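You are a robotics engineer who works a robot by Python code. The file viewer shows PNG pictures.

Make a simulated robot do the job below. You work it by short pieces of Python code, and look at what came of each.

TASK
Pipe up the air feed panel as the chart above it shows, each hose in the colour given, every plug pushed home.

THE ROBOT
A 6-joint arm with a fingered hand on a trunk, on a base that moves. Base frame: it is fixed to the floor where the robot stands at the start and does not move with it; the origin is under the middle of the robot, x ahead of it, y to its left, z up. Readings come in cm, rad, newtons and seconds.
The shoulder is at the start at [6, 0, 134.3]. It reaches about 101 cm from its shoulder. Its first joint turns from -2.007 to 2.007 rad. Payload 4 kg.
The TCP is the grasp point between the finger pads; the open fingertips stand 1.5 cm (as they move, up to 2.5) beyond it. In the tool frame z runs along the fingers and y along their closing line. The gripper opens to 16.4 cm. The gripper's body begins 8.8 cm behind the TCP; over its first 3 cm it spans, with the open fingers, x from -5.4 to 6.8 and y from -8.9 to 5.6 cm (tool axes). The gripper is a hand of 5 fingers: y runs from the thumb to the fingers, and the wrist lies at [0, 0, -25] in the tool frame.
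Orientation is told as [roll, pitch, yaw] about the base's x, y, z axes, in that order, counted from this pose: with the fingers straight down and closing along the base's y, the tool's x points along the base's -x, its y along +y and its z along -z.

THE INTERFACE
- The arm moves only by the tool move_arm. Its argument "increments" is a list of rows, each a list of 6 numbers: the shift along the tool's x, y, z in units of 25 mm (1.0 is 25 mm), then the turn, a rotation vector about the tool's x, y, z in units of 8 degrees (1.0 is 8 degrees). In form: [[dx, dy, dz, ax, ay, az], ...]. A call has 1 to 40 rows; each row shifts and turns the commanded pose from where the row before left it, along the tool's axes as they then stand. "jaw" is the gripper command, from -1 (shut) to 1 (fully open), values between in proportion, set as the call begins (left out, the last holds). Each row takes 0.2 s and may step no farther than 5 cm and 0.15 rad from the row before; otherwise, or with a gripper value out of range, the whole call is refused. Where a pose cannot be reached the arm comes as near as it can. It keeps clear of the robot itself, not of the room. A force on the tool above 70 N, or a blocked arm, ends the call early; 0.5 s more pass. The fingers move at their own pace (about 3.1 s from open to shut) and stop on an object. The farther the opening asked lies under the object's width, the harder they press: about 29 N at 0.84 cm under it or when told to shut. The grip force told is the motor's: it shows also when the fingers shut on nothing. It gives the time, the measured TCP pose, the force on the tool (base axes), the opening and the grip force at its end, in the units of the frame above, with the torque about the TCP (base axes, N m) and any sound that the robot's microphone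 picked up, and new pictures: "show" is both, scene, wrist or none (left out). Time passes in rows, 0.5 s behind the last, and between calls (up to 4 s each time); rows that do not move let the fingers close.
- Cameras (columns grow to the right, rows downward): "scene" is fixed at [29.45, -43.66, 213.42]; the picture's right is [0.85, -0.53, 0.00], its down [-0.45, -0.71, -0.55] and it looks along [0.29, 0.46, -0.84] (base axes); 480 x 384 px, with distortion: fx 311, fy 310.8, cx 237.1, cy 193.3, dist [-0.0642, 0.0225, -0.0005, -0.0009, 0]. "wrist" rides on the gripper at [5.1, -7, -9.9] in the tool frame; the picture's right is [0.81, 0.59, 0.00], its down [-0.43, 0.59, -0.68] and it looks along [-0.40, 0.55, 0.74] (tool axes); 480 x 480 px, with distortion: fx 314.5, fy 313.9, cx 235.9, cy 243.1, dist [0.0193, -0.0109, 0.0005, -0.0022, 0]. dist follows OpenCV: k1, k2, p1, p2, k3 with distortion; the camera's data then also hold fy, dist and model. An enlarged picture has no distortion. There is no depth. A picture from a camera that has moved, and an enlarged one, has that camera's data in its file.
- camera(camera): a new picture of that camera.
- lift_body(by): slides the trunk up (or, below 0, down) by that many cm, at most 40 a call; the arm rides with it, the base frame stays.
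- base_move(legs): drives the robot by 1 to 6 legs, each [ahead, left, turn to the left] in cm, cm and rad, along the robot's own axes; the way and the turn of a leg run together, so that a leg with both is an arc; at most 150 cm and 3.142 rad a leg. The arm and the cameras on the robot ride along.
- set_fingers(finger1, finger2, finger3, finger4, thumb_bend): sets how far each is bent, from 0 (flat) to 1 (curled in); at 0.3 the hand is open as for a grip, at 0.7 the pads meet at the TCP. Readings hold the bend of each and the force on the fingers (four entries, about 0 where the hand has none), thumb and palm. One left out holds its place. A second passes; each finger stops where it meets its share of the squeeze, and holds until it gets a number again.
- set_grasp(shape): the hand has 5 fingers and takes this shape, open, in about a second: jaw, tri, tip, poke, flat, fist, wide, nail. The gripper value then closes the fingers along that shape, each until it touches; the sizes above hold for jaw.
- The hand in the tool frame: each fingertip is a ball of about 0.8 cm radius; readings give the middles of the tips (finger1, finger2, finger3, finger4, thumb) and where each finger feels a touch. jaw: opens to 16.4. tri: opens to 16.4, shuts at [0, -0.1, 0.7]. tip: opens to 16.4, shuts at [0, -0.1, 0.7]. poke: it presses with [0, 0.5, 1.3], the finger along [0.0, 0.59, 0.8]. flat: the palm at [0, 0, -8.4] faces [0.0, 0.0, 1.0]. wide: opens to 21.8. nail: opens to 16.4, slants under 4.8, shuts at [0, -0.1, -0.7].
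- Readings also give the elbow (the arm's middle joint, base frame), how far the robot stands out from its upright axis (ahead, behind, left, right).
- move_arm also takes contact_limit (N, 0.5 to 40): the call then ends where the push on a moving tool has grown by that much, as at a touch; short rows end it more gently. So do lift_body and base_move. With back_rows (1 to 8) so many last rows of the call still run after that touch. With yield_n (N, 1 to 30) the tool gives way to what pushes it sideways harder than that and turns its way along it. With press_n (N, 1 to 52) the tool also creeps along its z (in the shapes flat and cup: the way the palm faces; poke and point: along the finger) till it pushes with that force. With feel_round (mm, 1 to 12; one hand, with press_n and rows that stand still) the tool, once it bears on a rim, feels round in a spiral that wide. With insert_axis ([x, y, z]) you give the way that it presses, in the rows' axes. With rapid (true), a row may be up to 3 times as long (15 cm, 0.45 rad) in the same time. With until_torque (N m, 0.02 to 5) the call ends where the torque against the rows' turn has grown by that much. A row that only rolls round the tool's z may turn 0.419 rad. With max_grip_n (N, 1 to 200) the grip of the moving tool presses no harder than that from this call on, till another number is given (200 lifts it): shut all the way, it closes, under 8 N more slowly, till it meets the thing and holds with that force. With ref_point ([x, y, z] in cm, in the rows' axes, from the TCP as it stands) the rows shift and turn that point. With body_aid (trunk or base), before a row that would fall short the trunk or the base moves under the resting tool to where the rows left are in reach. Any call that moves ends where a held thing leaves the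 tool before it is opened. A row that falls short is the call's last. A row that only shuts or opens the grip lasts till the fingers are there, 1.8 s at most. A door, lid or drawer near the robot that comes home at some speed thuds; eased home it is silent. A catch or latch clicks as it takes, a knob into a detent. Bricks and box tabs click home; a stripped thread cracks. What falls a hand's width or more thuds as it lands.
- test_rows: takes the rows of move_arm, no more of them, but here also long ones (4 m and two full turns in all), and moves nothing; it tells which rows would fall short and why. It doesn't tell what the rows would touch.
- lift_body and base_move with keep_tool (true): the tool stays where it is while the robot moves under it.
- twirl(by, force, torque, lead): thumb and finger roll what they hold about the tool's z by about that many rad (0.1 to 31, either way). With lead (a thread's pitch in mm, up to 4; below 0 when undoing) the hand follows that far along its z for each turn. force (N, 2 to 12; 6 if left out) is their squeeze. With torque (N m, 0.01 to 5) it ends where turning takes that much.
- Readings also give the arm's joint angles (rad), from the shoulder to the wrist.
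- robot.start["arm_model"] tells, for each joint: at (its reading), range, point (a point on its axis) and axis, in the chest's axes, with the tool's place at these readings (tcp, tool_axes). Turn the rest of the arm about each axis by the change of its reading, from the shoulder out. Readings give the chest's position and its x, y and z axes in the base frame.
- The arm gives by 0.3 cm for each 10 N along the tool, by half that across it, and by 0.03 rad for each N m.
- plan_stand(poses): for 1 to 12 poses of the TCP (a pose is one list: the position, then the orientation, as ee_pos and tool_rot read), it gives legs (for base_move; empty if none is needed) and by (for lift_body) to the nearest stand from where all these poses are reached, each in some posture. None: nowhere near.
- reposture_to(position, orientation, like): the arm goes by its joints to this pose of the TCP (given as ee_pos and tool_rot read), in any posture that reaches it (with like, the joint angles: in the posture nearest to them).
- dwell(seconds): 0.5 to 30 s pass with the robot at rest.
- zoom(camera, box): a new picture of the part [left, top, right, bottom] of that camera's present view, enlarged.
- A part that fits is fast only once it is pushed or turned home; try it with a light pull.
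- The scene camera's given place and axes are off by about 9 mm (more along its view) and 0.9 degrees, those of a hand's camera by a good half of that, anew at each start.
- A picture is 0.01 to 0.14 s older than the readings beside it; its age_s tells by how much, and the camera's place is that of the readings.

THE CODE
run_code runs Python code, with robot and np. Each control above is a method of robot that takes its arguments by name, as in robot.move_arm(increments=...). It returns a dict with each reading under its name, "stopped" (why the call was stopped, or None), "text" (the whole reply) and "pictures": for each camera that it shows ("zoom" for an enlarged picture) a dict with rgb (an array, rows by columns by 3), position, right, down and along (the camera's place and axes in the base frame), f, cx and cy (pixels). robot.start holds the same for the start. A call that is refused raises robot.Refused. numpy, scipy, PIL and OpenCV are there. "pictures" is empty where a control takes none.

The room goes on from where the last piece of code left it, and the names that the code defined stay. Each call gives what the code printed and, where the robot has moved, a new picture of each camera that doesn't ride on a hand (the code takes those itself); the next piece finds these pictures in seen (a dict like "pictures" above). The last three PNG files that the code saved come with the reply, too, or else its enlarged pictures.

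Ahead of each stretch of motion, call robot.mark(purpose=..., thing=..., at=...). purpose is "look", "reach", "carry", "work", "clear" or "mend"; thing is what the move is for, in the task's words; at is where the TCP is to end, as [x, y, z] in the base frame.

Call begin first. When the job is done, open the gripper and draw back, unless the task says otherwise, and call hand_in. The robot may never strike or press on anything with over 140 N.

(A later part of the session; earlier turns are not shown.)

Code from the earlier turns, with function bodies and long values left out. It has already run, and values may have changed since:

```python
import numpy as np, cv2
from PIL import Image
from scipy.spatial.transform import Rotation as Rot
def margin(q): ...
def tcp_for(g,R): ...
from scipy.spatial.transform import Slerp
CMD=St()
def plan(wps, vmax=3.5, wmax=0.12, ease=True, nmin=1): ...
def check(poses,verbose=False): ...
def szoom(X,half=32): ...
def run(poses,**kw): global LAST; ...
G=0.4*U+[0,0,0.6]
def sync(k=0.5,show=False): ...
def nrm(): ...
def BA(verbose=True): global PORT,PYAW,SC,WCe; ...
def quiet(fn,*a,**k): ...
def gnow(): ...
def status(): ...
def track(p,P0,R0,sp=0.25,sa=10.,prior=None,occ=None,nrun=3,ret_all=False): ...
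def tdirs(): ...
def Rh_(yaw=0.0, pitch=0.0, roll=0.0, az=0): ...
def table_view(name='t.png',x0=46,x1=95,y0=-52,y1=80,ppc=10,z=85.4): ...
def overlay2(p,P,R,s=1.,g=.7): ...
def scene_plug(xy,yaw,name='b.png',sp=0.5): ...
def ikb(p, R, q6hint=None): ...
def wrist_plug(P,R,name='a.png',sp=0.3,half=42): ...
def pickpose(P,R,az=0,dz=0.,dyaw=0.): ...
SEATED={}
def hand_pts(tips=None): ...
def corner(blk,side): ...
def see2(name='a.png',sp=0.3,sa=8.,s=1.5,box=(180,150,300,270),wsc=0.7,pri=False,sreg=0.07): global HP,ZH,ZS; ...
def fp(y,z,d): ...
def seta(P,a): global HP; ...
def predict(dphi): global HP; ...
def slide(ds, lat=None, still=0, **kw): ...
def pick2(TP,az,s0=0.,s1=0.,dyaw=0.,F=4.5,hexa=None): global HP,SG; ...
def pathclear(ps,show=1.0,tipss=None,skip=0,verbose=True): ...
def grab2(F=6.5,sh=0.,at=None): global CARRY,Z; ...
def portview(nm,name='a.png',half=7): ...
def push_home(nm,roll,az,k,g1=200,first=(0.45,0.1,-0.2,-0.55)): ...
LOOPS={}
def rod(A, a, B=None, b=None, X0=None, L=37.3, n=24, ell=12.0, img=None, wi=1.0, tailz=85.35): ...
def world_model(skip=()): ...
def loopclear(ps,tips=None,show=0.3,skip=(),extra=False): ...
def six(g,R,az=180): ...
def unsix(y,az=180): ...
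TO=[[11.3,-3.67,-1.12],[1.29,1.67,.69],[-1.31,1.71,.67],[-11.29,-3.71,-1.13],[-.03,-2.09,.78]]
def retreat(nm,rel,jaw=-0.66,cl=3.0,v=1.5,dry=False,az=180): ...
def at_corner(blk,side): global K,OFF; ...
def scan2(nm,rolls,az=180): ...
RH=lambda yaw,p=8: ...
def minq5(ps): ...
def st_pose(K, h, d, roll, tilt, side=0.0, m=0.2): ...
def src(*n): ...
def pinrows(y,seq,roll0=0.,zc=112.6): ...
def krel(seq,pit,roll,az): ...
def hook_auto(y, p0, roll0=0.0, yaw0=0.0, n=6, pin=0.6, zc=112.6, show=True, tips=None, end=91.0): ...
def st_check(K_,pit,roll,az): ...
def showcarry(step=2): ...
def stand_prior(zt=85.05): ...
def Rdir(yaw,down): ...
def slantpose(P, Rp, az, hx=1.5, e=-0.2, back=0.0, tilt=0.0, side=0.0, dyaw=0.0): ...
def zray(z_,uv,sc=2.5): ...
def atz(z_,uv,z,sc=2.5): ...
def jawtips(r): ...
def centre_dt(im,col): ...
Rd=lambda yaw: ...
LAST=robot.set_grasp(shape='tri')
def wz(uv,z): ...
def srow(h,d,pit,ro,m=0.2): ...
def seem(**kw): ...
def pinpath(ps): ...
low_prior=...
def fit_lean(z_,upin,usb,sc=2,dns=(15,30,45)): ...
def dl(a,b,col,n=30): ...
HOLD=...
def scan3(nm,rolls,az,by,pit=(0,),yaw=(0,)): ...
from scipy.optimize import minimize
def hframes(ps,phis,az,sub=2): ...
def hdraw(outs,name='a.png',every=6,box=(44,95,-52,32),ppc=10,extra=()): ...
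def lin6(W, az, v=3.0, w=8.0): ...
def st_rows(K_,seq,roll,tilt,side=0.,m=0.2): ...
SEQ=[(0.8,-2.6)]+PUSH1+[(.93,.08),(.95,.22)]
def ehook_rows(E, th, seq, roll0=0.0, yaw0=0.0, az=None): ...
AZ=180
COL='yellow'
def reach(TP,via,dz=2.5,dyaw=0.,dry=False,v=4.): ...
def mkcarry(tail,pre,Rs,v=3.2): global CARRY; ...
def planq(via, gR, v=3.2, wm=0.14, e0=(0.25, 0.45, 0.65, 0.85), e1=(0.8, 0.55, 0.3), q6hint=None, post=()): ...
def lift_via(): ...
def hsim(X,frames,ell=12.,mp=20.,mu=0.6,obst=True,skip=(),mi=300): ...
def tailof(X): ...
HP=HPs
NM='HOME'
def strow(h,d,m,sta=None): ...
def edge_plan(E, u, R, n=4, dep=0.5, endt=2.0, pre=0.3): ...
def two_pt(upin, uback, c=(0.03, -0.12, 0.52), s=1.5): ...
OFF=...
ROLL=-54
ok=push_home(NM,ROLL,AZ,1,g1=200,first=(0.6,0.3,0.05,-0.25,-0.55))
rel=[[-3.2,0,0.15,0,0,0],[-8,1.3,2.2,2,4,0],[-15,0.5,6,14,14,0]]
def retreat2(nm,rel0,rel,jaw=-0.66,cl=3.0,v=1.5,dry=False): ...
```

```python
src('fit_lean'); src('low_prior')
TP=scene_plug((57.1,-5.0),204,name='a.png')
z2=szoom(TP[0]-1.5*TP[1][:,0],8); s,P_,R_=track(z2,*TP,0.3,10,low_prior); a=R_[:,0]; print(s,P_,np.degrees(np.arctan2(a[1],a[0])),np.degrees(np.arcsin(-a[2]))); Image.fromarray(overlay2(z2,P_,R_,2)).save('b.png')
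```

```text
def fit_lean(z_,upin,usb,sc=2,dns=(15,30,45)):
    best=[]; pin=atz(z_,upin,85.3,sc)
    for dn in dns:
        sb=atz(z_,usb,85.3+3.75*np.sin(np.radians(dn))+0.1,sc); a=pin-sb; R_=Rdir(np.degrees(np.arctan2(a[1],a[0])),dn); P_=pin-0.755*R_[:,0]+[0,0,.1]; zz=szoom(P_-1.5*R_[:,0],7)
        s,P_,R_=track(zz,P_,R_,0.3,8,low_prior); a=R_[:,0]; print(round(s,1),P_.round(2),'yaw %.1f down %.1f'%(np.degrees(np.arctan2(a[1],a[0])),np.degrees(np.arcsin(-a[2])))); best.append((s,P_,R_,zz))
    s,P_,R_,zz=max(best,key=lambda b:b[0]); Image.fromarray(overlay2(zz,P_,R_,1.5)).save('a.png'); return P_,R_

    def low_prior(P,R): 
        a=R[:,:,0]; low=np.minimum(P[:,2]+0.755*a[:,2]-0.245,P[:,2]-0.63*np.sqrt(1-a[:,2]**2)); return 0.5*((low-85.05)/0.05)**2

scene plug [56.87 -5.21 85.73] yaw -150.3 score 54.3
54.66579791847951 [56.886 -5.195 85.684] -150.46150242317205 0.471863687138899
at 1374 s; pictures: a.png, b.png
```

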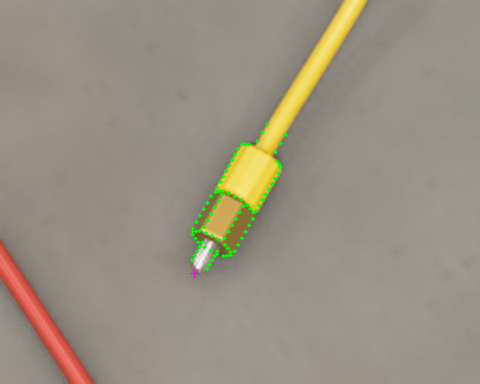

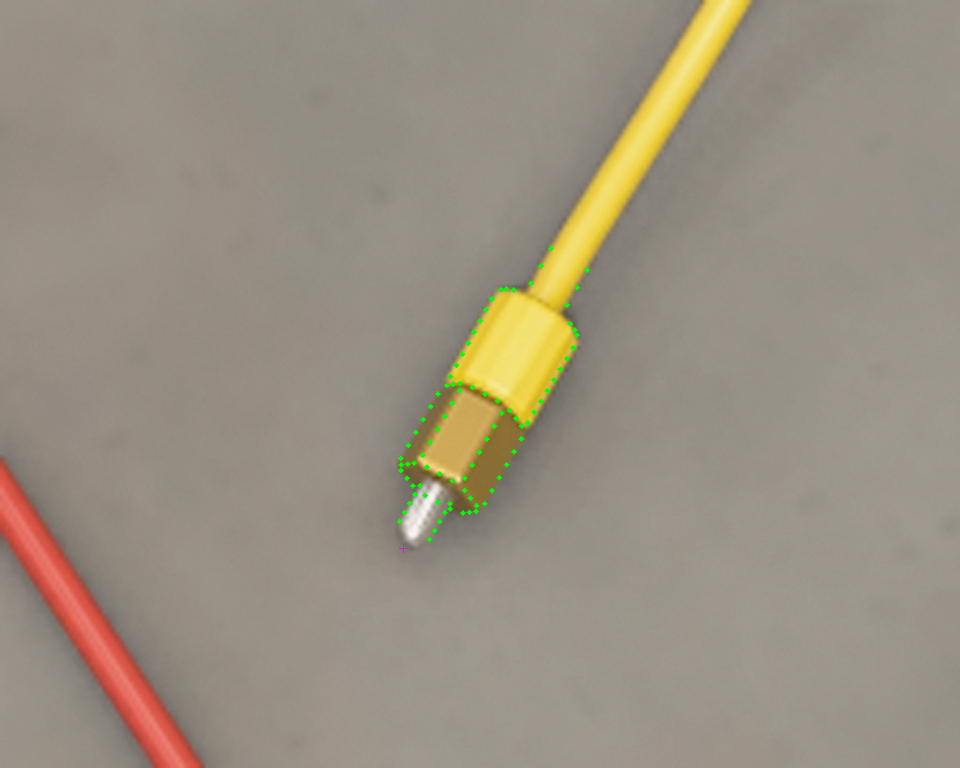

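```python
LOOPS[('HOME',None)]=rod(PORT['HOME']-3*nrm(),-nrm(),TP[0]-3*TP[1][:,0],-TP[1][:,0]); print(LOOPS[('HOME',None)][::4].round(1))
def reachq(TP,via,dz=2.5,dyaw=0.,dry=False,v=3.6,q6hint=None):
    g,R=pickpose(*TP,AZ,dz,dyaw); ps=planq(list(via)+[(g+[0,0,5.5],0.99,0.985)],(g,R),v,0.143,(0.4,0.75),(0.75,0.5,0.3),q6hint); m=check(ps); c=pathclear(ps,2,(TO,)); lc=loopclear(ps,TO,1.0)
    g0,R0_=pickpose(*TP,AZ,0,dyaw); p=tcp_for(g0,R0_); print('at the pick: margin %.0f'%np.degrees(margin(ikb(p,R0_)[0])),'spare tips',[(p+R0_@np.array(t))[:2].round(1).tolist() for t in (TO[0],HOLD[0],TO[3],HOLD[3])],end=' '); loopclear([(p+OFF,R0_)],HOLD,0.5)
    if dry or m<0.02 or c<0.5 or min([v_[0] for v_ in lc.values()],default=1)<-0.5 or len(ps)>40: print('not run'); return TP
    robot.mark(purpose='reach',thing=COL+' hose plug',at=list(map(float,g0)))
    quiet(run,ps,jaw=-0.66); status(); sync(0.6)
    if np.linalg.norm(gnow()-g)>1: print('SHORT',[l for l in LAST['text'].split('\n') if 'short' in l]); return TP
    return wrist_plug(*TP)
reachq(TP,[((67,2,110.5),0.25,0.25),((62,-2,106),0.6,0.58),((59,-4,100),0.88,0.86)],dry=True);
```

```text
[[ 87.6   7.3 104. ]
 [ 82.    7.  101.4]
 [ 77.9   6.2  96.8]
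 [ 74.1   4.8  92.1]
 [ 69.8   2.4  88.4]
 [ 64.8  -0.6  86.2]
 [ 59.5  -3.7  85.7]]
near straight: [[0.0, -5.0, -68.0], [0.0, -2.0, -61.0], [-0.0, 2.0, -53.0]]
rows 29 margin 13 deg, max dq 0.27, min|q5| 2, end q [ -2.  39. 110.  -0.  31.  62.]
clear {}
loops {}
at the pick: margin 38 spare tips [[66.4, 4.2], [64.7, 2.4], [46.8, -6.9], [49.2, -6.5]] loops {'f2-HOME': (0.35, 'row 0', 'f20', '37cm')}
not run
at 1374 s; pictures: none, as the robot has not moved
```

```python
g,R=pickpose(*TP,AZ,2.5,0.); best=None
for a1,b1,a2,b2 in [(0.2,0.42,0.75,0.55),(0.25,0.45,0.8,0.56),(0.15,0.4,0.7,0.52),(0.22,0.44,0.7,0.52)]:
    via=[((66,1.5,110),a1,b1),((62.5,-1.5,106),a2,b2),((59,-4,100),0.93,0.86)]; ps=planq(via+[(g+[0,0,5.5],0.99,0.985)],(g,R),3.6,0.143,(0.4,0.75),(0.75,0.5,0.3)); s=minq5(ps); print(len(ps),np.degrees(s))
    if best is None or s>best[0]: best=(s,via)
TP=reachq(TP,best[1])
```

```text
near straight: [[0.0, -14.0, -55.0], [0.0, -3.0, -51.0], [-0.0, 7.0, -48.0]]
31 3.167607647243622
near straight: [[1.0, -15.0, -52.0], [0.0, -4.0, -49.0], [-0.0, 7.0, -46.0]]
31 3.75183819371524
near straight: [[0.0, -14.0, -57.0], [0.0, -3.0, -54.0], [-0.0, 8.0, -51.0]]
31 2.537387866910356
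near straight: [[1.0, -16.0, -54.0], [0.0, -4.0, -52.0], [-0.0, 6.0, -49.0]]
31 4.2500539893288165
near straight: [[1.0, -16.0, -54.0], [0.0, -4.0, -52.0], [-0.0, 6.0, -49.0]]
rows 31 margin 10 deg, max dq 0.22, min|q5| 4, end q [ -2.  39. 110.  -0.  31.  62.]
clear {}
loops {}
at the pick: margin 38 spare tips [[66.4, 4.2], [64.7, 2.4], [46.8, -6.9], [49.2, -6.5]] loops {'f2-HOME': (0.35, 'row 0', 'f20', '37cm')}
t 1381.1 tcp [58.41 -4.57 89.  ] F [ 0.4 -0.3  0.2] ff [0.0, 0.1, 0.0, 0.1, 0.1] w 2.76  
wrist plug [56.71 -5.04 85.72] d [-0.16  0.17 -0.01] yaw -150.1 score 32.3 meas-cmd [-0.04  0.05  0.01]
at 1381 s; pictures: scene, a.png
```

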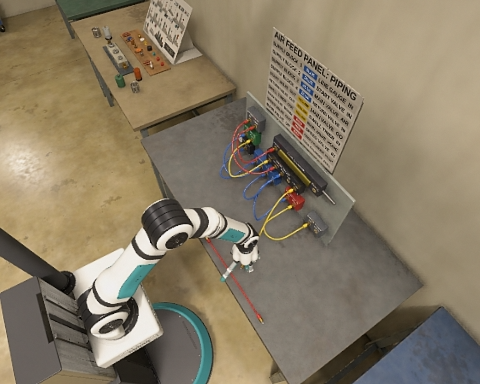

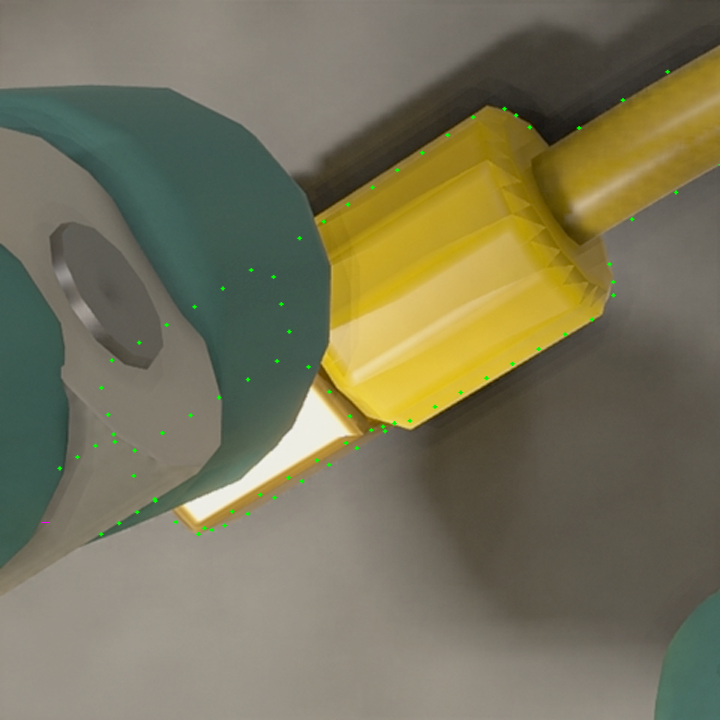

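```python
pick2(TP,AZ); NM='DW_OUT'
def hsim2(X,frames,B,b,ell=12.,mu=0.3,skip=(),mi=300):
    # both ends held; X from the hand's sleeve back to the seated one
    n=len(X)-1; ds=37.3/n; w=np.full(n+1,ds)/ell**3; T=world_model(skip)[0]; out=[]; tq=[]
    for fr in frames:
        A,a=fr[:2]; HB=fr[2] if len(fr)>2 else None; Xp=X.copy()
        def f(x):
            Y=np.vstack([A-ds*a,A,x.reshape(-1,3),B,B-ds*b]); g=np.zeros_like(Y); c=Y[:-2]-2*Y[1:-1]+Y[2:]; E=0.5*(c**2).sum()/ds**3; d=c/ds**3; g[:-2]+=d; g[1:-1]-=2*d; g[2:]+=d
            e=np.diff(Y,axis=0); l=np.linalg.norm(e,axis=1); E+=0.5*((l-ds)**2).sum(); d=((l-ds)/l)[:,None]*e; g[:-1]-=d; g[1:]+=d
            Z=Y[1:-1]; h=g[1:-1]; E+=w@(Z[:,2]-85); h[:,2]+=w; p=np.maximum(85.35-Z[:,2],0); E+=0.1*(p**2).sum(); h[:,2]-=0.2*p
            p=np.maximum(Z[2:,0]-90.3,0); E+=0.15*(p**2).sum(); h[2:,0]+=0.3*p
            Mi=np.vstack([Z,(Z[1:]+Z[:-1])/2]); gg=np.zeros_like(Mi); dd,i=T.query(Mi,distance_upper_bound=1.0); k=np.where(np.isfinite(dd))[0]
            if len(k): p=1.0-dd[k]; E+=0.15*(p**2).sum(); gg[k]=-0.3*(p/np.maximum(dd[k],1e-3))[:,None]*(Mi[k]-T.data[i[k]])
            if HB is not None:
                k=np.r_[2:n,n+2:2*n]; D=Mi[k,None]-HB[None,:,:3]; dd=np.linalg.norm(D,axis=2); p=np.maximum(HB[:,3]+0.3-dd,0); E+=0.1*(p**2).sum(); gg[k]-=0.2*((p/dd)[...,None]*D).sum(1)
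            h+=gg[:n+1]; h[1:]+=gg[n+1:]/2; h[:-1]+=gg[n+1:]/2; E+=1e-4*((Z-Xp)**2).sum(); h+=2e-4*(Z-Xp)
            return E,g[2:-2].ravel()
        x0=X[1:-1]+np.linspace(1,0,n-1)[:,None]**2*(A-X[0])
        X=np.vstack([A,minimize(f,x0.ravel(),jac=True,method='L-BFGS-B',options=dict(maxiter=mi,ftol=1e-11,gtol=1e-6)).x.reshape(-1,3),B]); out.append(X); tq.append(np.cross(a,(X[1]-X[0])/ds)/ds)
    return out,np.array(tq)
def hframes2(ps,phis,az,sub=3):
    sg=1 if az==0 else -1; Bh=hand_pts(HOLD)[0]; Bh=Bh[np.linalg.norm(Bh[:,:3],axis=1)>3]; t=np.arange(len(ps)); u=np.arange(0,len(ps)-1+1e-6,1/sub); Rr=Slerp(t,Rot.from_matrix(np.array([R for _,R in ps])))(u).as_matrix(); Pp=np.array([p for p,_ in ps]); F=[]
    for s,R in zip(u,Rr):
        p=np.array([np.interp(s,t,Pp[:,i]) for i in range(3)])-OFF; ph=np.radians(np.interp(s,t,phis)); a=R@np.array([sg*np.cos(ph),0,np.sin(ph)]); F.append((p+R@G-1.35*a,-a,np.c_[p+Bh[:,:3]@R.T,Bh[:,3]]))
    return F
def draw3(outs,idx,name='a.png',ppc=14):
    rows=[]
    for out in outs:
        ims=[]
        for ax,(u0,u1,v0,v1) in (((1,0),(24,-26,95,55)),((1,2),(24,-26,124,84)),((0,2),(60,95,124,84))):
            W_,H_=int(abs(u1-u0)*ppc),int(abs(v1-v0)*ppc); im=np.full((H_,W_,3),235,np.uint8); uv=lambda X:np.c_[(X[:,ax[0]]-u0)/(u1-u0)*W_,(X[:,ax[1]]-v0)/(v1-v0)*H_].round().astype(np.int32)
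            for k,X in LOOPS.items():
                if k[1] and X[:,1].min()<(20 if ax[0] else 9): cv2.polylines(im,[uv(X)],False,(150,150,150),4)
            for j,k in enumerate(idx):
                s=j/max(1,len(idx)-1); c=(int(255*s),int(160*(1-abs(2*s-1))),int(255*(1-s))); cv2.polylines(im,[uv(out[k])],False,c,2); cv2.circle(im,tuple(uv(out[k])[0].tolist()),5,c,-1)
            ims.append(im)
        rows.append(np.hstack(ims))
    Image.fromarray(np.vstack(rows)).save(name)
XH=LOOPS.pop(('HOME',None))[::-1].copy()
K=corner('DWELL','L')+OFF; STA=(-30,9,3); pre,Rs=st_pose(K,0.8,-2.6,*STA,0.12)
CARRY=planq(lift_via()+[((64,-6,99),0.7,0.55),((71,-7,101.5),0.9,0.8),((80,-5,102),0.99,0.97)],(pre,Rs)); m=check(CARRY); c=pathclear(CARRY,1.5,(HOLD,),skip=4); loopclear(CARRY[3:],HOLD,0.8)
rest=st_rows(K,SEQ[1:]+[(.6,.3),(.95,-2.)],*STA,m=0.1); R=Rh_(roll=-66,az=180); rest+=[(tcp_for(fp(y,z,d),R),R) for y,z,d in [(-9,100,-3),(-14.5,97,-2),(-13.2,97,-1.8),(-12,95,-3.5),(-10.3,93.5,-1.7)]]
ph_=[0]*len(CARRY)+[0,0,3,8,15,25,35,45,52,65,65]+[65,65,90,90,90]; F=hframes2(CARRY+rest,ph_,180); o1,tq1=hsim2(XH,F,PORT['HOME']-3*nrm(),-nrm()); n0=3*(len(CARRY)-1)
idx=[0,n0//2,3*n0//4,n0,n0+27,n0+39,len(F)-1]; draw3([o1],idx); print([np.round(tq1[i],2) for i in idx])
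```

```text
touch at 85.88 [0.0, 0.6, 1.3, 0.0, 1.2, 0.0] [0.2, 0.6, 3.4]     f2 [1.27 1.79 0.69]>[-0.22 -0.04  0.88] | f3 [-1.28  1.86  0.69]>[ 0.06 -0.15  0.84] | th [ 0.07 -2.25  0.67]>[-0.07 -0.05  0.94]
near straight: [[-0.0, 3.0, 36.0], [0.0, -2.0, 29.0], [0.0, -8.0, 22.0]]
rows 32 margin 7 deg, max dq 0.14, min|q5| 2, end q [  -7.   59.   94.   16.  -57. -127.]
clear {}
loops {}
[array([-0.,  0.,  0.]), array([-0.02, -0.04, -0.07]), array([ 0.06, -0.02, -0.01]), array([ 0.07,  0.04, -0.04]), array([ 0.02, -0.06, -0.  ]), array([ 0.07, -0.08, -0.16]), array([ 0.  , -0.19, -0.08])]
at 1382 s; pictures: scene, a.png
```

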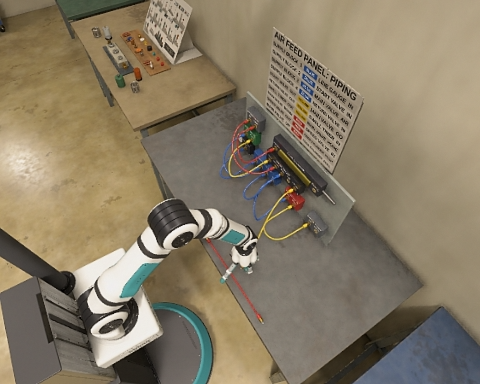

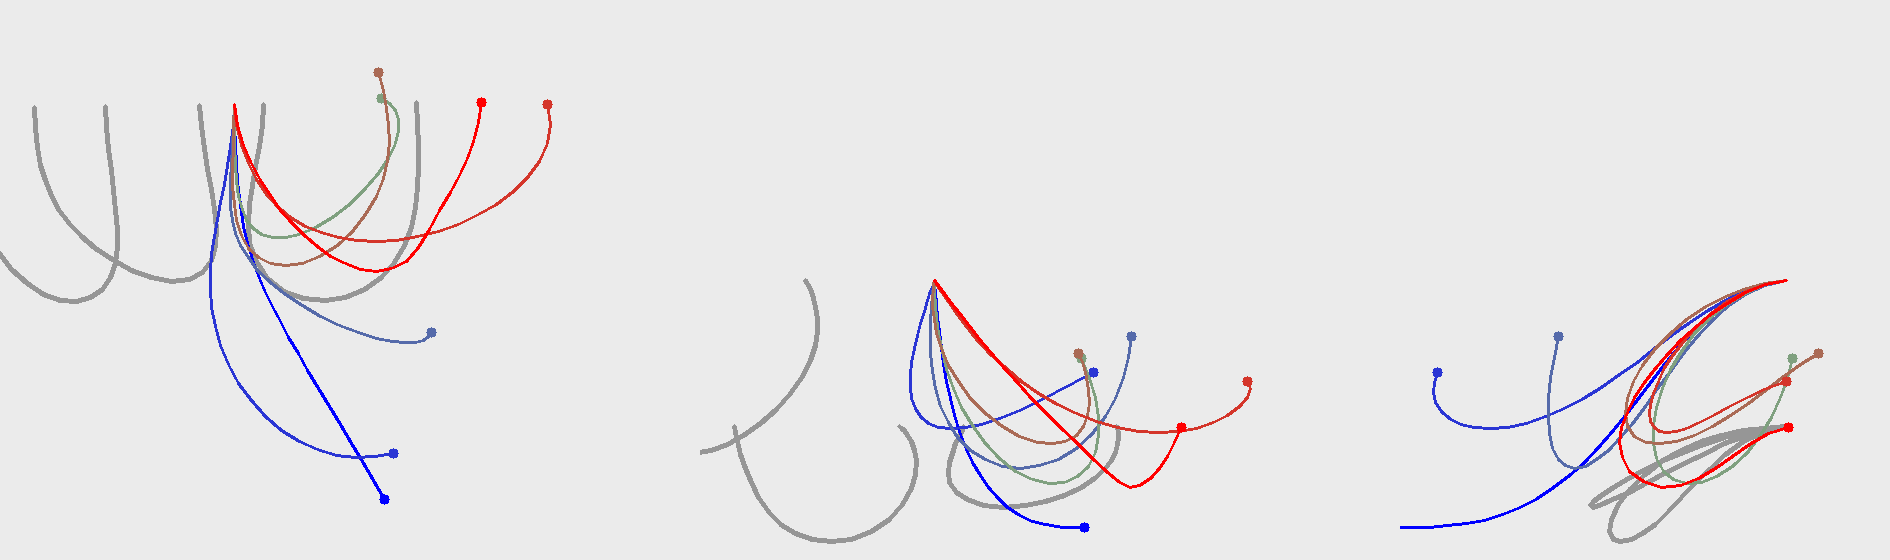

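```python
HPs=HP; HP=(np.array([0,-0.1,2.25]),np.array([[0,0,1.],[0,1,0],[-1,0,0]]).T); ch0=list(LAST['chest position']); scan3('DW_OUT',[106,110,114,120,125],180,-5.3); HP=HPs
K=corner('CYL','R')+OFF
for sta in [(48,9,3),(44,9,3),(48,11,3)]:
    ps=st_rows(K,SEQ+[(.8,.37),(.62,.38)],*sta,m=-0.02); print(sta,end=' '); pathclear(ps,0.6,(HOLD,)); loopclear(ps,HOLD)
STA=(47,10,3); pre,Rs=st_pose(K,0.8,-2.6,*STA,0.0)
CARRY=planq(lift_via()+[((64,-6,101),0.68,0.58),((71,-7,110),0.86,0.82),((80,-6,118.5),0.98,0.97)],(pre,Rs)); m=check(CARRY); c=pathclear(CARRY,1.5,(HOLD,),skip=4); loopclear(CARRY[3:],HOLD,0.8)
rest=st_rows(K,SEQ[1:]+[(.6,.3),(.95,-2.)],*STA,m=0.); rest+=[(tcp_for(fp(y,z,d),Rh_(roll=r,az=180)),Rh_(roll=r,az=180)) for y,z,d,r in [(-3.5,115,-3.5,35),(-2.6,111,-2,20),(-2.6,112.2,-1.8,20),(-4,109,-3.5,45),(-8,102,-4,80),(-10.3,95,-3.5,110),(-10.3,93.5,-1.7,114)]]
ph_=[0]*len(CARRY)+[0,0,3,8,15,25,35,45,52,65,65]+[65,65,90,90,90,90,90]; F=hframes2(CARRY+rest,ph_,180,4); o1,tq1=hsim2(XH,F,PORT['HOME']-3*nrm(),-nrm()); n0=4*(len(CARRY)-1)
idx=[0,n0//2,3*n0//4,n0,n0+36,n0+52,n0+64,len(F)-1]; draw3([o1],idx); print([np.round(tq1[i],2) for i in idx])
```

```text
180 106 0 0 [  5.  72.  85.  -6. -66.  18.] m15 {'ca-TABLE': 0.36} loops {'f1-DW_IN': (-0.01, 'row 0', 'f12', '6cm'), 'pa-DW_IN': (0.06, 'row 0', 'palm', '9cm'), 'ca-DW_IN': (0.1, 'row 0', 'cam', '13cm')}
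180 110 0 0 [  5.  72.  85.  -6. -66.  22.] m15 {} loops {'ca-DW_IN': (-0.08, 'row 0', 'cam', '13cm'), 'pa-DW_IN': (0.07, 'row 0', 'palm', '9cm')}
180 114 0 0 [  5.  72.  85.  -6. -66.  26.] m15 {} loops {'ca-DW_IN': (-0.11, 'row 0', 'cam', '13cm'), 'pa-DW_IN': (0.07, 'row 0', 'palm', '9cm')}
180 120 0 0 [  5.  72.  85.  -6. -66.  32.] m15 {'f4-TABLE': 0.51} loops {'pa-DW_IN': (0.08, 'row 0', 'palm', '9cm'), 'ca-DW_IN': (0.11, 'row 0', 'cam', '13cm')}
180 125 0 0 [  5.  72.  85.  -6. -66.  37.] m15 {'f4-TABLE': -0.04} loops {'pa-DW_IN': (0.08, 'row 0', 'palm', '9cm')}
(48, 9, 3) clear {'f2-CYL': (-0.05, 11), 'f1-BARREL3': (0.29, 10), 'th-CYL': (0.35, 11), 'f1-BARREL2': (0.42, 10), 'f1-CYL': (0.42, 10), 'f4-PLATE': (0.47, 10)}
loops {}
(44, 9, 3) clear {'f2-CYL': (-0.11, 11), 'th-CYL': (0.38, 11), 'f4-PLATE': (0.47, 10), 'f1-CYL': (0.55, 10)}
loops {}
(48, 11, 3) clear {'f2-CYL': (-0.05, 11), 'f4-PLATE': (0.14, 10), 'th-CYL': (0.34, 11), 'f1-BARREL3': (0.42, 10), 'f1-BARREL2': (0.49, 9)}
loops {}
near straight: [[-0.0, 12.0, 54.0], [-0.0, 4.0, 49.0], [0.0, -4.0, 44.0]]
rows 25 margin 8 deg, max dq 0.15, min|q5| 4, end q [  2.  32. 102. -14. -35. -32.]
clear {}
loops {}
[array([-0.,  0.,  0.]), array([-0.09,  0.  ,  0.02]), array([-0.13,  0.02,  0.09]), array([-0.13,  0.06,  0.1 ]), array([-0.05, -0.05,  0.09]), array([-0.04, -0.02,  0.09]), array([ 0.  , -0.14, -0.03]), array([ 0.  , -0.03, -0.14])]
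at 1382 s; pictures: a.png
```

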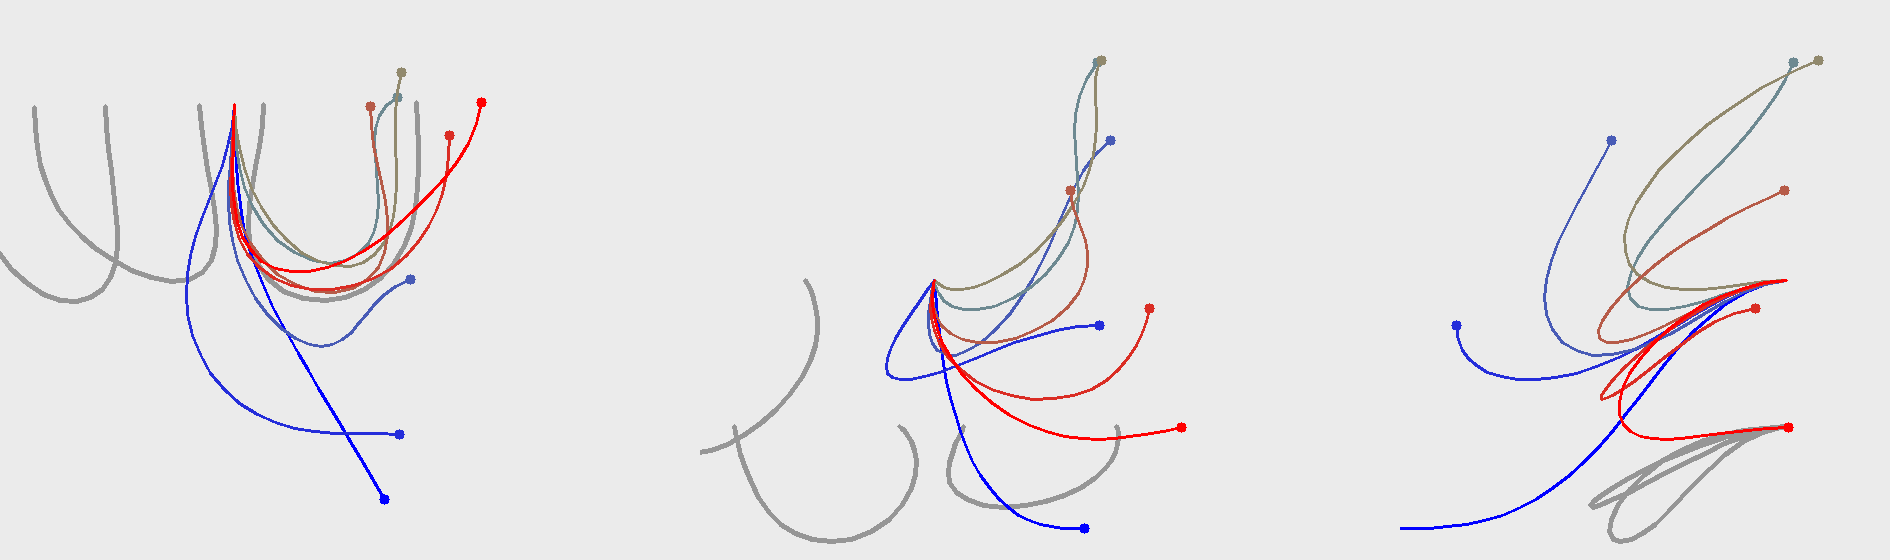

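```python
K=corner('DWELL','L')+OFF; STA=(-26,9,2); pre,Rs=st_pose(K,0.8,-2.6,*STA,0.05)
CARRY=planq(lift_via()+[((65,-6,99),0.7,0.56),((72,-6.5,101.5),0.9,0.8),((80,-4.5,102),0.99,0.97)],(pre,Rs)); m=check(CARRY); c=pathclear(CARRY,1.5,(HOLD,),skip=4); loopclear(CARRY[3:],HOLD,0.8)
rest=st_rows(K,SEQ[1:]+[(.6,.3),(.95,-2.)],*STA,m=0.); pathclear(rest,0.6,(HOLD,)); rest+=[(tcp_for(fp(y,z,d),Rh_(roll=r,az=180)),Rh_(roll=r,az=180)) for y,z,d,r in [(-3,105,-2.5,0),(-2.6,111,-2,20),(-2.6,112.2,-1.8,20),(-4,109,-3.5,45),(-8,102,-4,80),(-10.3,95,-3.5,110),(-10.3,93.5,-1.7,114)]]
ph_=[0]*len(CARRY)+[0,0,3,8,15,25,35,45,52,65,65]+[65,65,90,90,90,90,90]; F=hframes2(CARRY+rest,ph_,180,5); o1,tq1=hsim2(XH,F,PORT['HOME']-3*nrm(),-nrm()); n0=5*(len(CARRY)-1)
idx=[0,n0//2,3*n0//4,n0,n0+45,n0+65,n0+80,len(F)-1]; draw3([o1],idx); print([np.round(tq1[i],2) for i in idx])
for k in idx:
    p,R=(CARRY+rest)[int(round(k/5))]; Y=(o1[k][[3,5,7]]-(p-OFF))@R; print(np.c_[np.degrees(np.arctan2(Y[:,1],Y[:,0])),np.hypot(Y[:,0],Y[:,1]),Y[:,2]].round(0).tolist())
```

```text
near straight: [[-0.0, 8.0, 42.0], [-0.0, 2.0, 36.0], [0.0, -3.0, 28.0]]
rows 31 margin 8 deg, max dq 0.15, min|q5| 2, end q [  -6.   58.   95.   13.  -56. -122.]
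clear {'f1-plug DW_IN': (1.46, 30)}
loops {}
clear {'f2-DWELL': (0.17, 9), 'th-DWELL': (0.18, 9), 'f1-DWELL': (0.37, 9), 'f4-PLATE': (0.53, 9), 'f1-plug DW_IN': (0.6, 9)}
[array([-0.,  0.,  0.]), array([-0.02, -0.03, -0.06]), array([ 0.04, -0.01, -0.01]), array([ 0.06,  0.04, -0.03]), array([ 0.01, -0.06, -0.  ]), array([-0.  , -0.07, -0.02]), array([ 0.  , -0.02, -0.15]), array([-0.  ,  0.07, -0.13])]
[[-2.0, 6.0, 1.0], [-2.0, 9.0, 0.0], [-2.0, 12.0, -1.0]]
[[2.0, 6.0, 2.0], [7.0, 9.0, 3.0], [14.0, 11.0, 5.0]]
[[4.0, 6.0, 1.0], [12.0, 9.0, 2.0], [20.0, 11.0, 2.0]]
[[7.0, 6.0, -0.0], [14.0, 8.0, -2.0], [22.0, 10.0, -4.0]]
[[4.0, 4.0, -4.0], [10.0, 6.0, -6.0], [18.0, 8.0, -9.0]]
[[-5.0, 3.0, -4.0], [-6.0, 5.0, -7.0], [-7.0, 7.0, -9.0]]
[[-5.0, 2.0, -5.0], [-4.0, 4.0, -7.0], [-6.0, 6.0, -9.0]]
[[-5.0, 2.0, -5.0], [-4.0, 4.0, -7.0], [-6.0, 6.0, -9.0]]
at 1382 s; pictures: a.png
```

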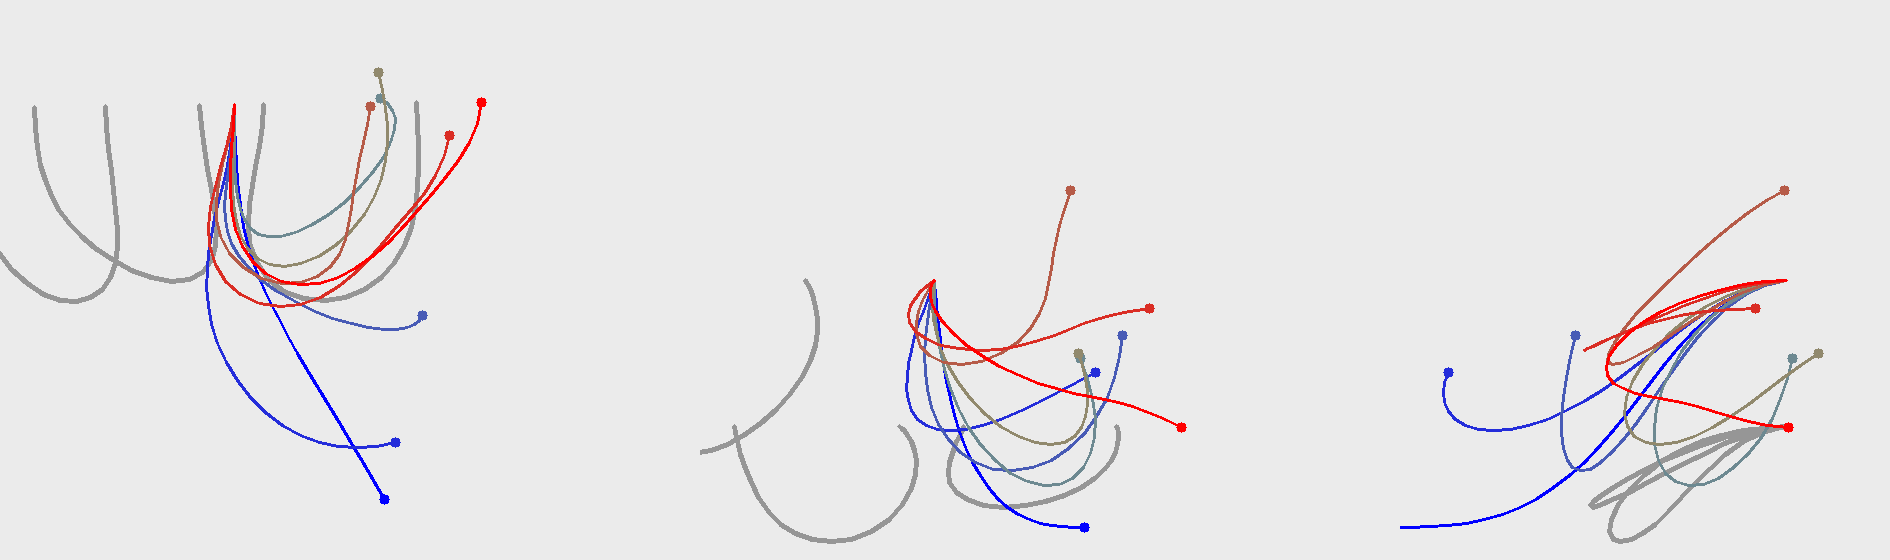

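```python
best=None
for sh in [(0.08,0.13,0.22),(0.1,0.15,0.22),(0.11,0.16,0.24),(0.12,0.17,0.24),(0.09,0.14,0.2)]:
    lv=lift_via(); lv=[lv[0]]+[(g,a,b) for (g,a,_),b in zip(lv[1:],sh)]
    ps=planq(lv+[((65,-6,99),0.7,0.56),((72,-6.5,101.5),0.9,0.8),((80,-4.5,102),0.99,0.97)],(pre,Rs)); s=minq5(ps)
    if best is None or s>best[0]: best=(s,ps)
CARRY=best[1]; m=check(CARRY); c=pathclear(CARRY,1.5,(HOLD,),skip=4); loopclear(CARRY[3:],HOLD,0.8)
if m>0.02 and c>0.3:
    ok=grab2(); print(ok,[l for l in LAST['text'].split('\n') if 'short' in l])
    if ok and np.linalg.norm(CMD.p-CARRY[-1][0])<1: sync(0.5); at_corner('DWELL','L')
    portview('DW_IN','c.png',half=30)
```

```text
near straight: [[-0.0, 5.0, 45.0], [0.0, -3.0, 40.0], [0.0, -10.0, 35.0]]
near straight: [[-0.0, 11.0, 45.0], [-0.0, 4.0, 40.0], [0.0, -4.0, 35.0]]
near straight: [[-0.0, 11.0, 43.0], [-0.0, 4.0, 38.0], [0.0, -5.0, 33.0]]
near straight: [[-0.0, 11.0, 41.0], [-0.0, 3.0, 36.0], [0.0, -5.0, 31.0]]
near straight: [[-0.0, 11.0, 47.0], [-0.0, 4.0, 42.0], [0.0, -5.0, 37.0]]
rows 32 margin 8 deg, max dq 0.15, min|q5| 4, end q [  -6.   58.   95.   13.  -56. -122.]
clear {'f1-plug DW_IN': (1.46, 31)}
loops {}
t 1383.5 tcp [58.24 -4.39 86.5 ] F [-0.  -0.4  2.7] ff [0.1, 2.2, 3.0, 0.0, 4.5] w 1.43  
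    f2 [0.69 1.06 0.47]>[-0.07 -0.34  0.07] | f3 [-0.81  1.23  0.63]>[ 0.14 -0.53  0.19] | th [-0.03 -1.24  0.59]>[-0.01  0.5   0.02]
t 1390.3 tcp [87.54 -2.47 99.8 ] F [ 0.   0.4 -0.5] ff [0.0, 2.8, 2.9, 0.1, 5.8] w 1.42  
    f2 [0.69 1.06 0.47]>[ 0.05 -0.45  0.04] | f3 [-0.96  1.14  0.58]>[ 0.07 -0.66  0.02] | th [-0.03 -1.24  0.59]>[0.03 0.56 0.  ]
True []
no rings seen
scores [66.6, 66.5] sreg [-0.04 -0.03] P [-1.8  -0.18  0.97] a [-0.998 -0.008  0.061] phi 3.5 e 0.31 hexahead 1.74 | f2(n-0.35 d1.27 F2.8) f3(n-0.34 d1.36 F2.9) th(n-0.27 d1.11 F5.8)
at 1390 s; pictures: scene, a.png, b.png, c.png
```

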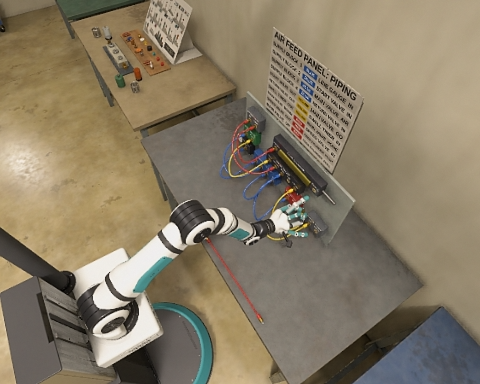

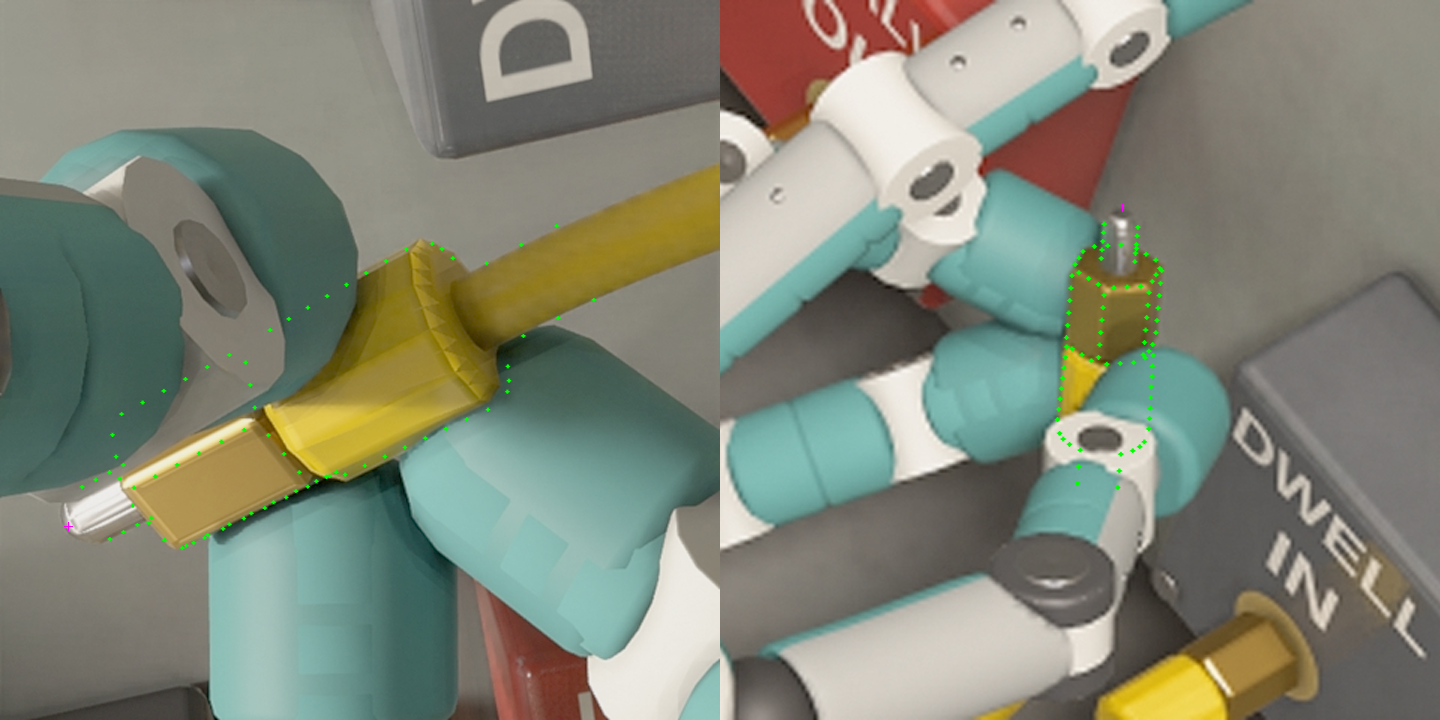

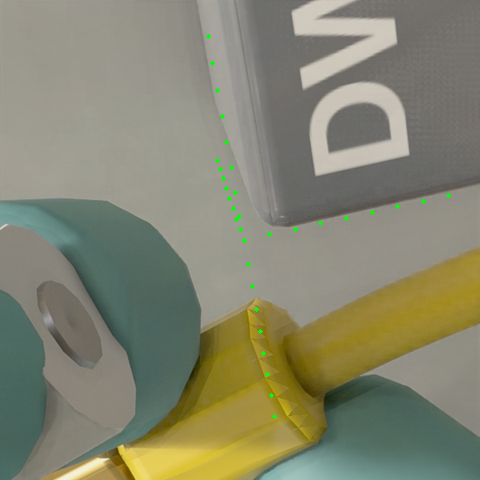

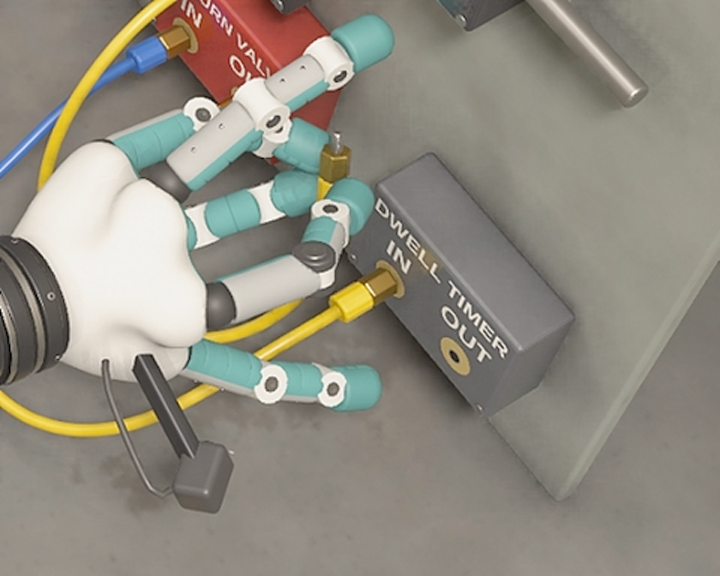

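```python
K=corner('DWELL','L')+np.array([-0.13,-0.14,0.04]); OFF=np.array([-0.13,-0.14,0.1])
ps=[strow(h,d,0.03) for h,d in SEQ[1:-2]]+[strow(.92,.08,0.0),strow(.9,.22,-0.03),strow(.82,.3,-0.06)]; pathclear(ps,0.6,(None,)); loopclear(ps)
robot.mark(purpose='work',thing='yellow hose plug: tip forward in the fingers on the block corner',at=list(map(float,ps[-1][0])))
quiet(run,ps); status(); tdirs(); predict(50); seem(sp=0.25,sa=8,pri=True)
```

```text
clear {'th-DWELL': (0.27, 9), 'f1-DWELL': (0.35, 9), 'f2-DWELL': (0.41, 6), 'f1-plug DW_IN': (0.48, 9)}
loops {}
t 1392.7 tcp [90.36 -2.63 99.24] F [ 0.  -0.6 -0.1] ff [0.0, 0.6, 0.8, 0.0, 0.9] w 1.25  
    f2 [0.78 0.97 0.58]>[-0.39 -0.34 -0.15] | f3 [-0.74  0.92  0.51]>[ 0.25 -0.25  0.02] | th [-0.02 -1.13  0.55]>[-0.06  0.49 -0.17]
scores [44.8, 44.7] sreg [-0.02  0.01] P [-1.36 -0.22  1.22] a [-0.801 -0.077  0.594] phi 36.5 e -0.27 hexahead 1.50 | f2(n0.76 d1.27 F0.6) f3(n-0.20 d1.08 F0.8) th(n0.26 d1.05 F0.9)
axis at z=0.5 [-0.39 -0.13  0.5 ] {'th-DWELL': 0.37}
at 1393 s; pictures: scene, a.png
```

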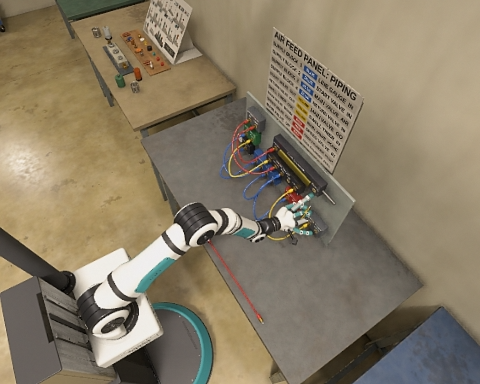

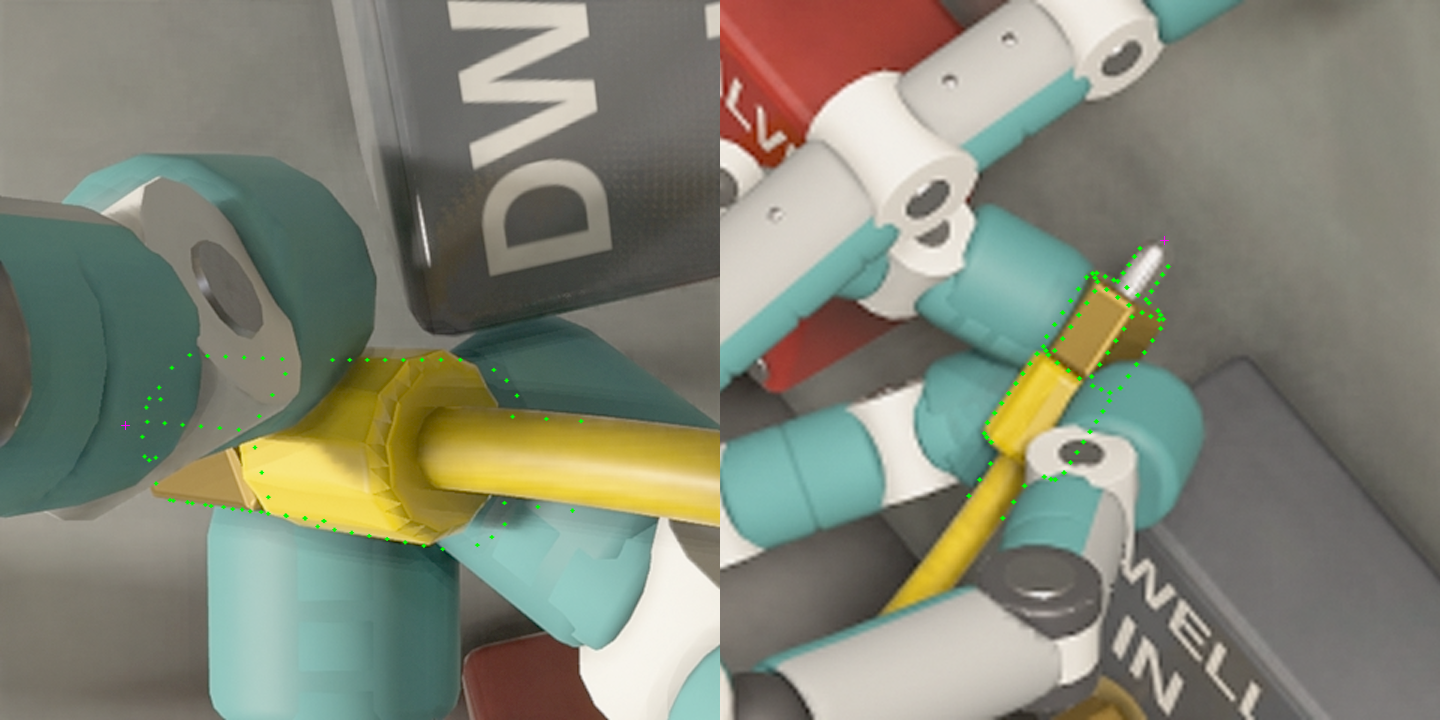

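```python
quiet(run,[(CMD.p.copy(),CMD.R.copy())]*2,jaw=-0.95,max_grip_n=7); status(); tdirs(); seta([-1.42,-0.15,1.45],[-0.78,-0.02,0.62]); see2(sp=0.12,sa=4,pri=True)
```

```text
t 1393.4 tcp [90.36 -2.63 99.24] F [-0.2 -0.1  0.1] ff [0.0, 1.1, 1.3, 0.0, 1.0] w 1.2  
    f2 [0.72 1.03 0.48]>[-0.4  -0.35 -0.17] | f3 [-0.74  0.9   0.62]>[ 0.35 -0.22  0.01] | th [ 0.01 -0.96  0.49]>[-0.09  0.28 -0.08]
scores [37.0, 37.0] sreg [-0.06 -0.07] P [-1.4  -0.23  1.31] a [-0.795 -0.148  0.589] phi 36.5 e -0.20 hexahead 1.61 | f2(n0.59 d1.10 F1.1) f3(n-0.16 d0.99 F1.3) th(n0.18 d0.98 F1.0)
at 1393 s; pictures: scene, a.png
```

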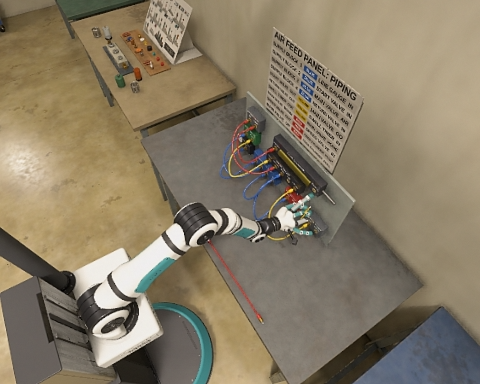

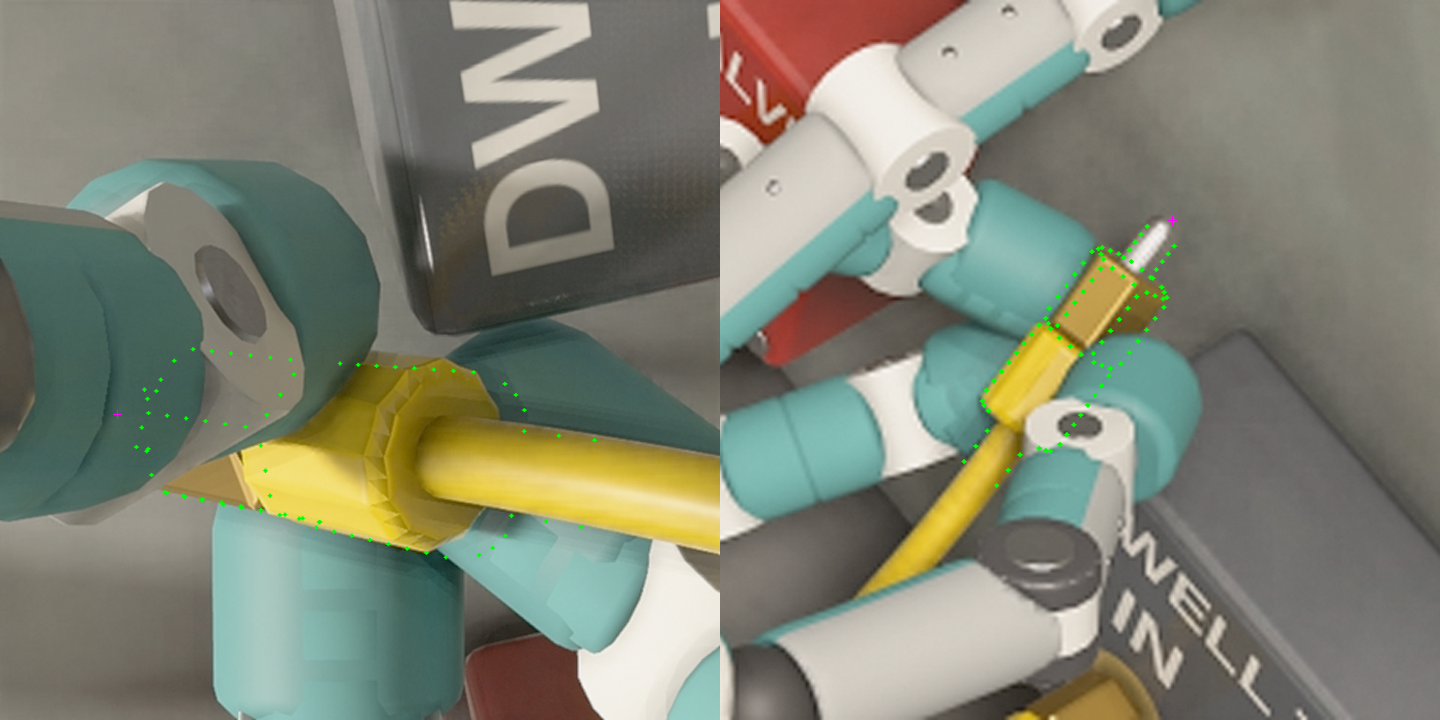

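```python
quiet(run,[(CMD.p.copy(),CMD.R.copy())]); status(); tdirs(); print(LAST['gripper_force']); seta([-1.42,-0.12,1.4],[-0.72,-0.0,0.69]); see2(sp=0.1,sa=3)
```

```text
t 1393.7 tcp [90.36 -2.63 99.24] F [-0.  -0.4 -0.5] ff [0.0, 1.4, 1.4, 0.1, 1.3] w 1.15  
    f2 [0.69 1.04 0.67]>[-0.4  -0.38 -0.27] | f3 [-0.74  0.9   0.62]>[ 0.39 -0.17 -0.02] | th [ 0.01 -0.96  0.49]>[-0.12  0.3  -0.05]
4.9
scores [55.2, 55.2] sreg [-0.06 -0.05] P [-1.42 -0.26  1.31] a [-0.76  -0.011  0.649] phi 40.5 e -0.35 hexahead 1.56 | f2(n0.88 d1.55 F1.4) f3(n-0.08 d1.15 F1.4) th(n0.31 d0.78 F1.3)
at 1394 s; pictures: scene, a.png
```

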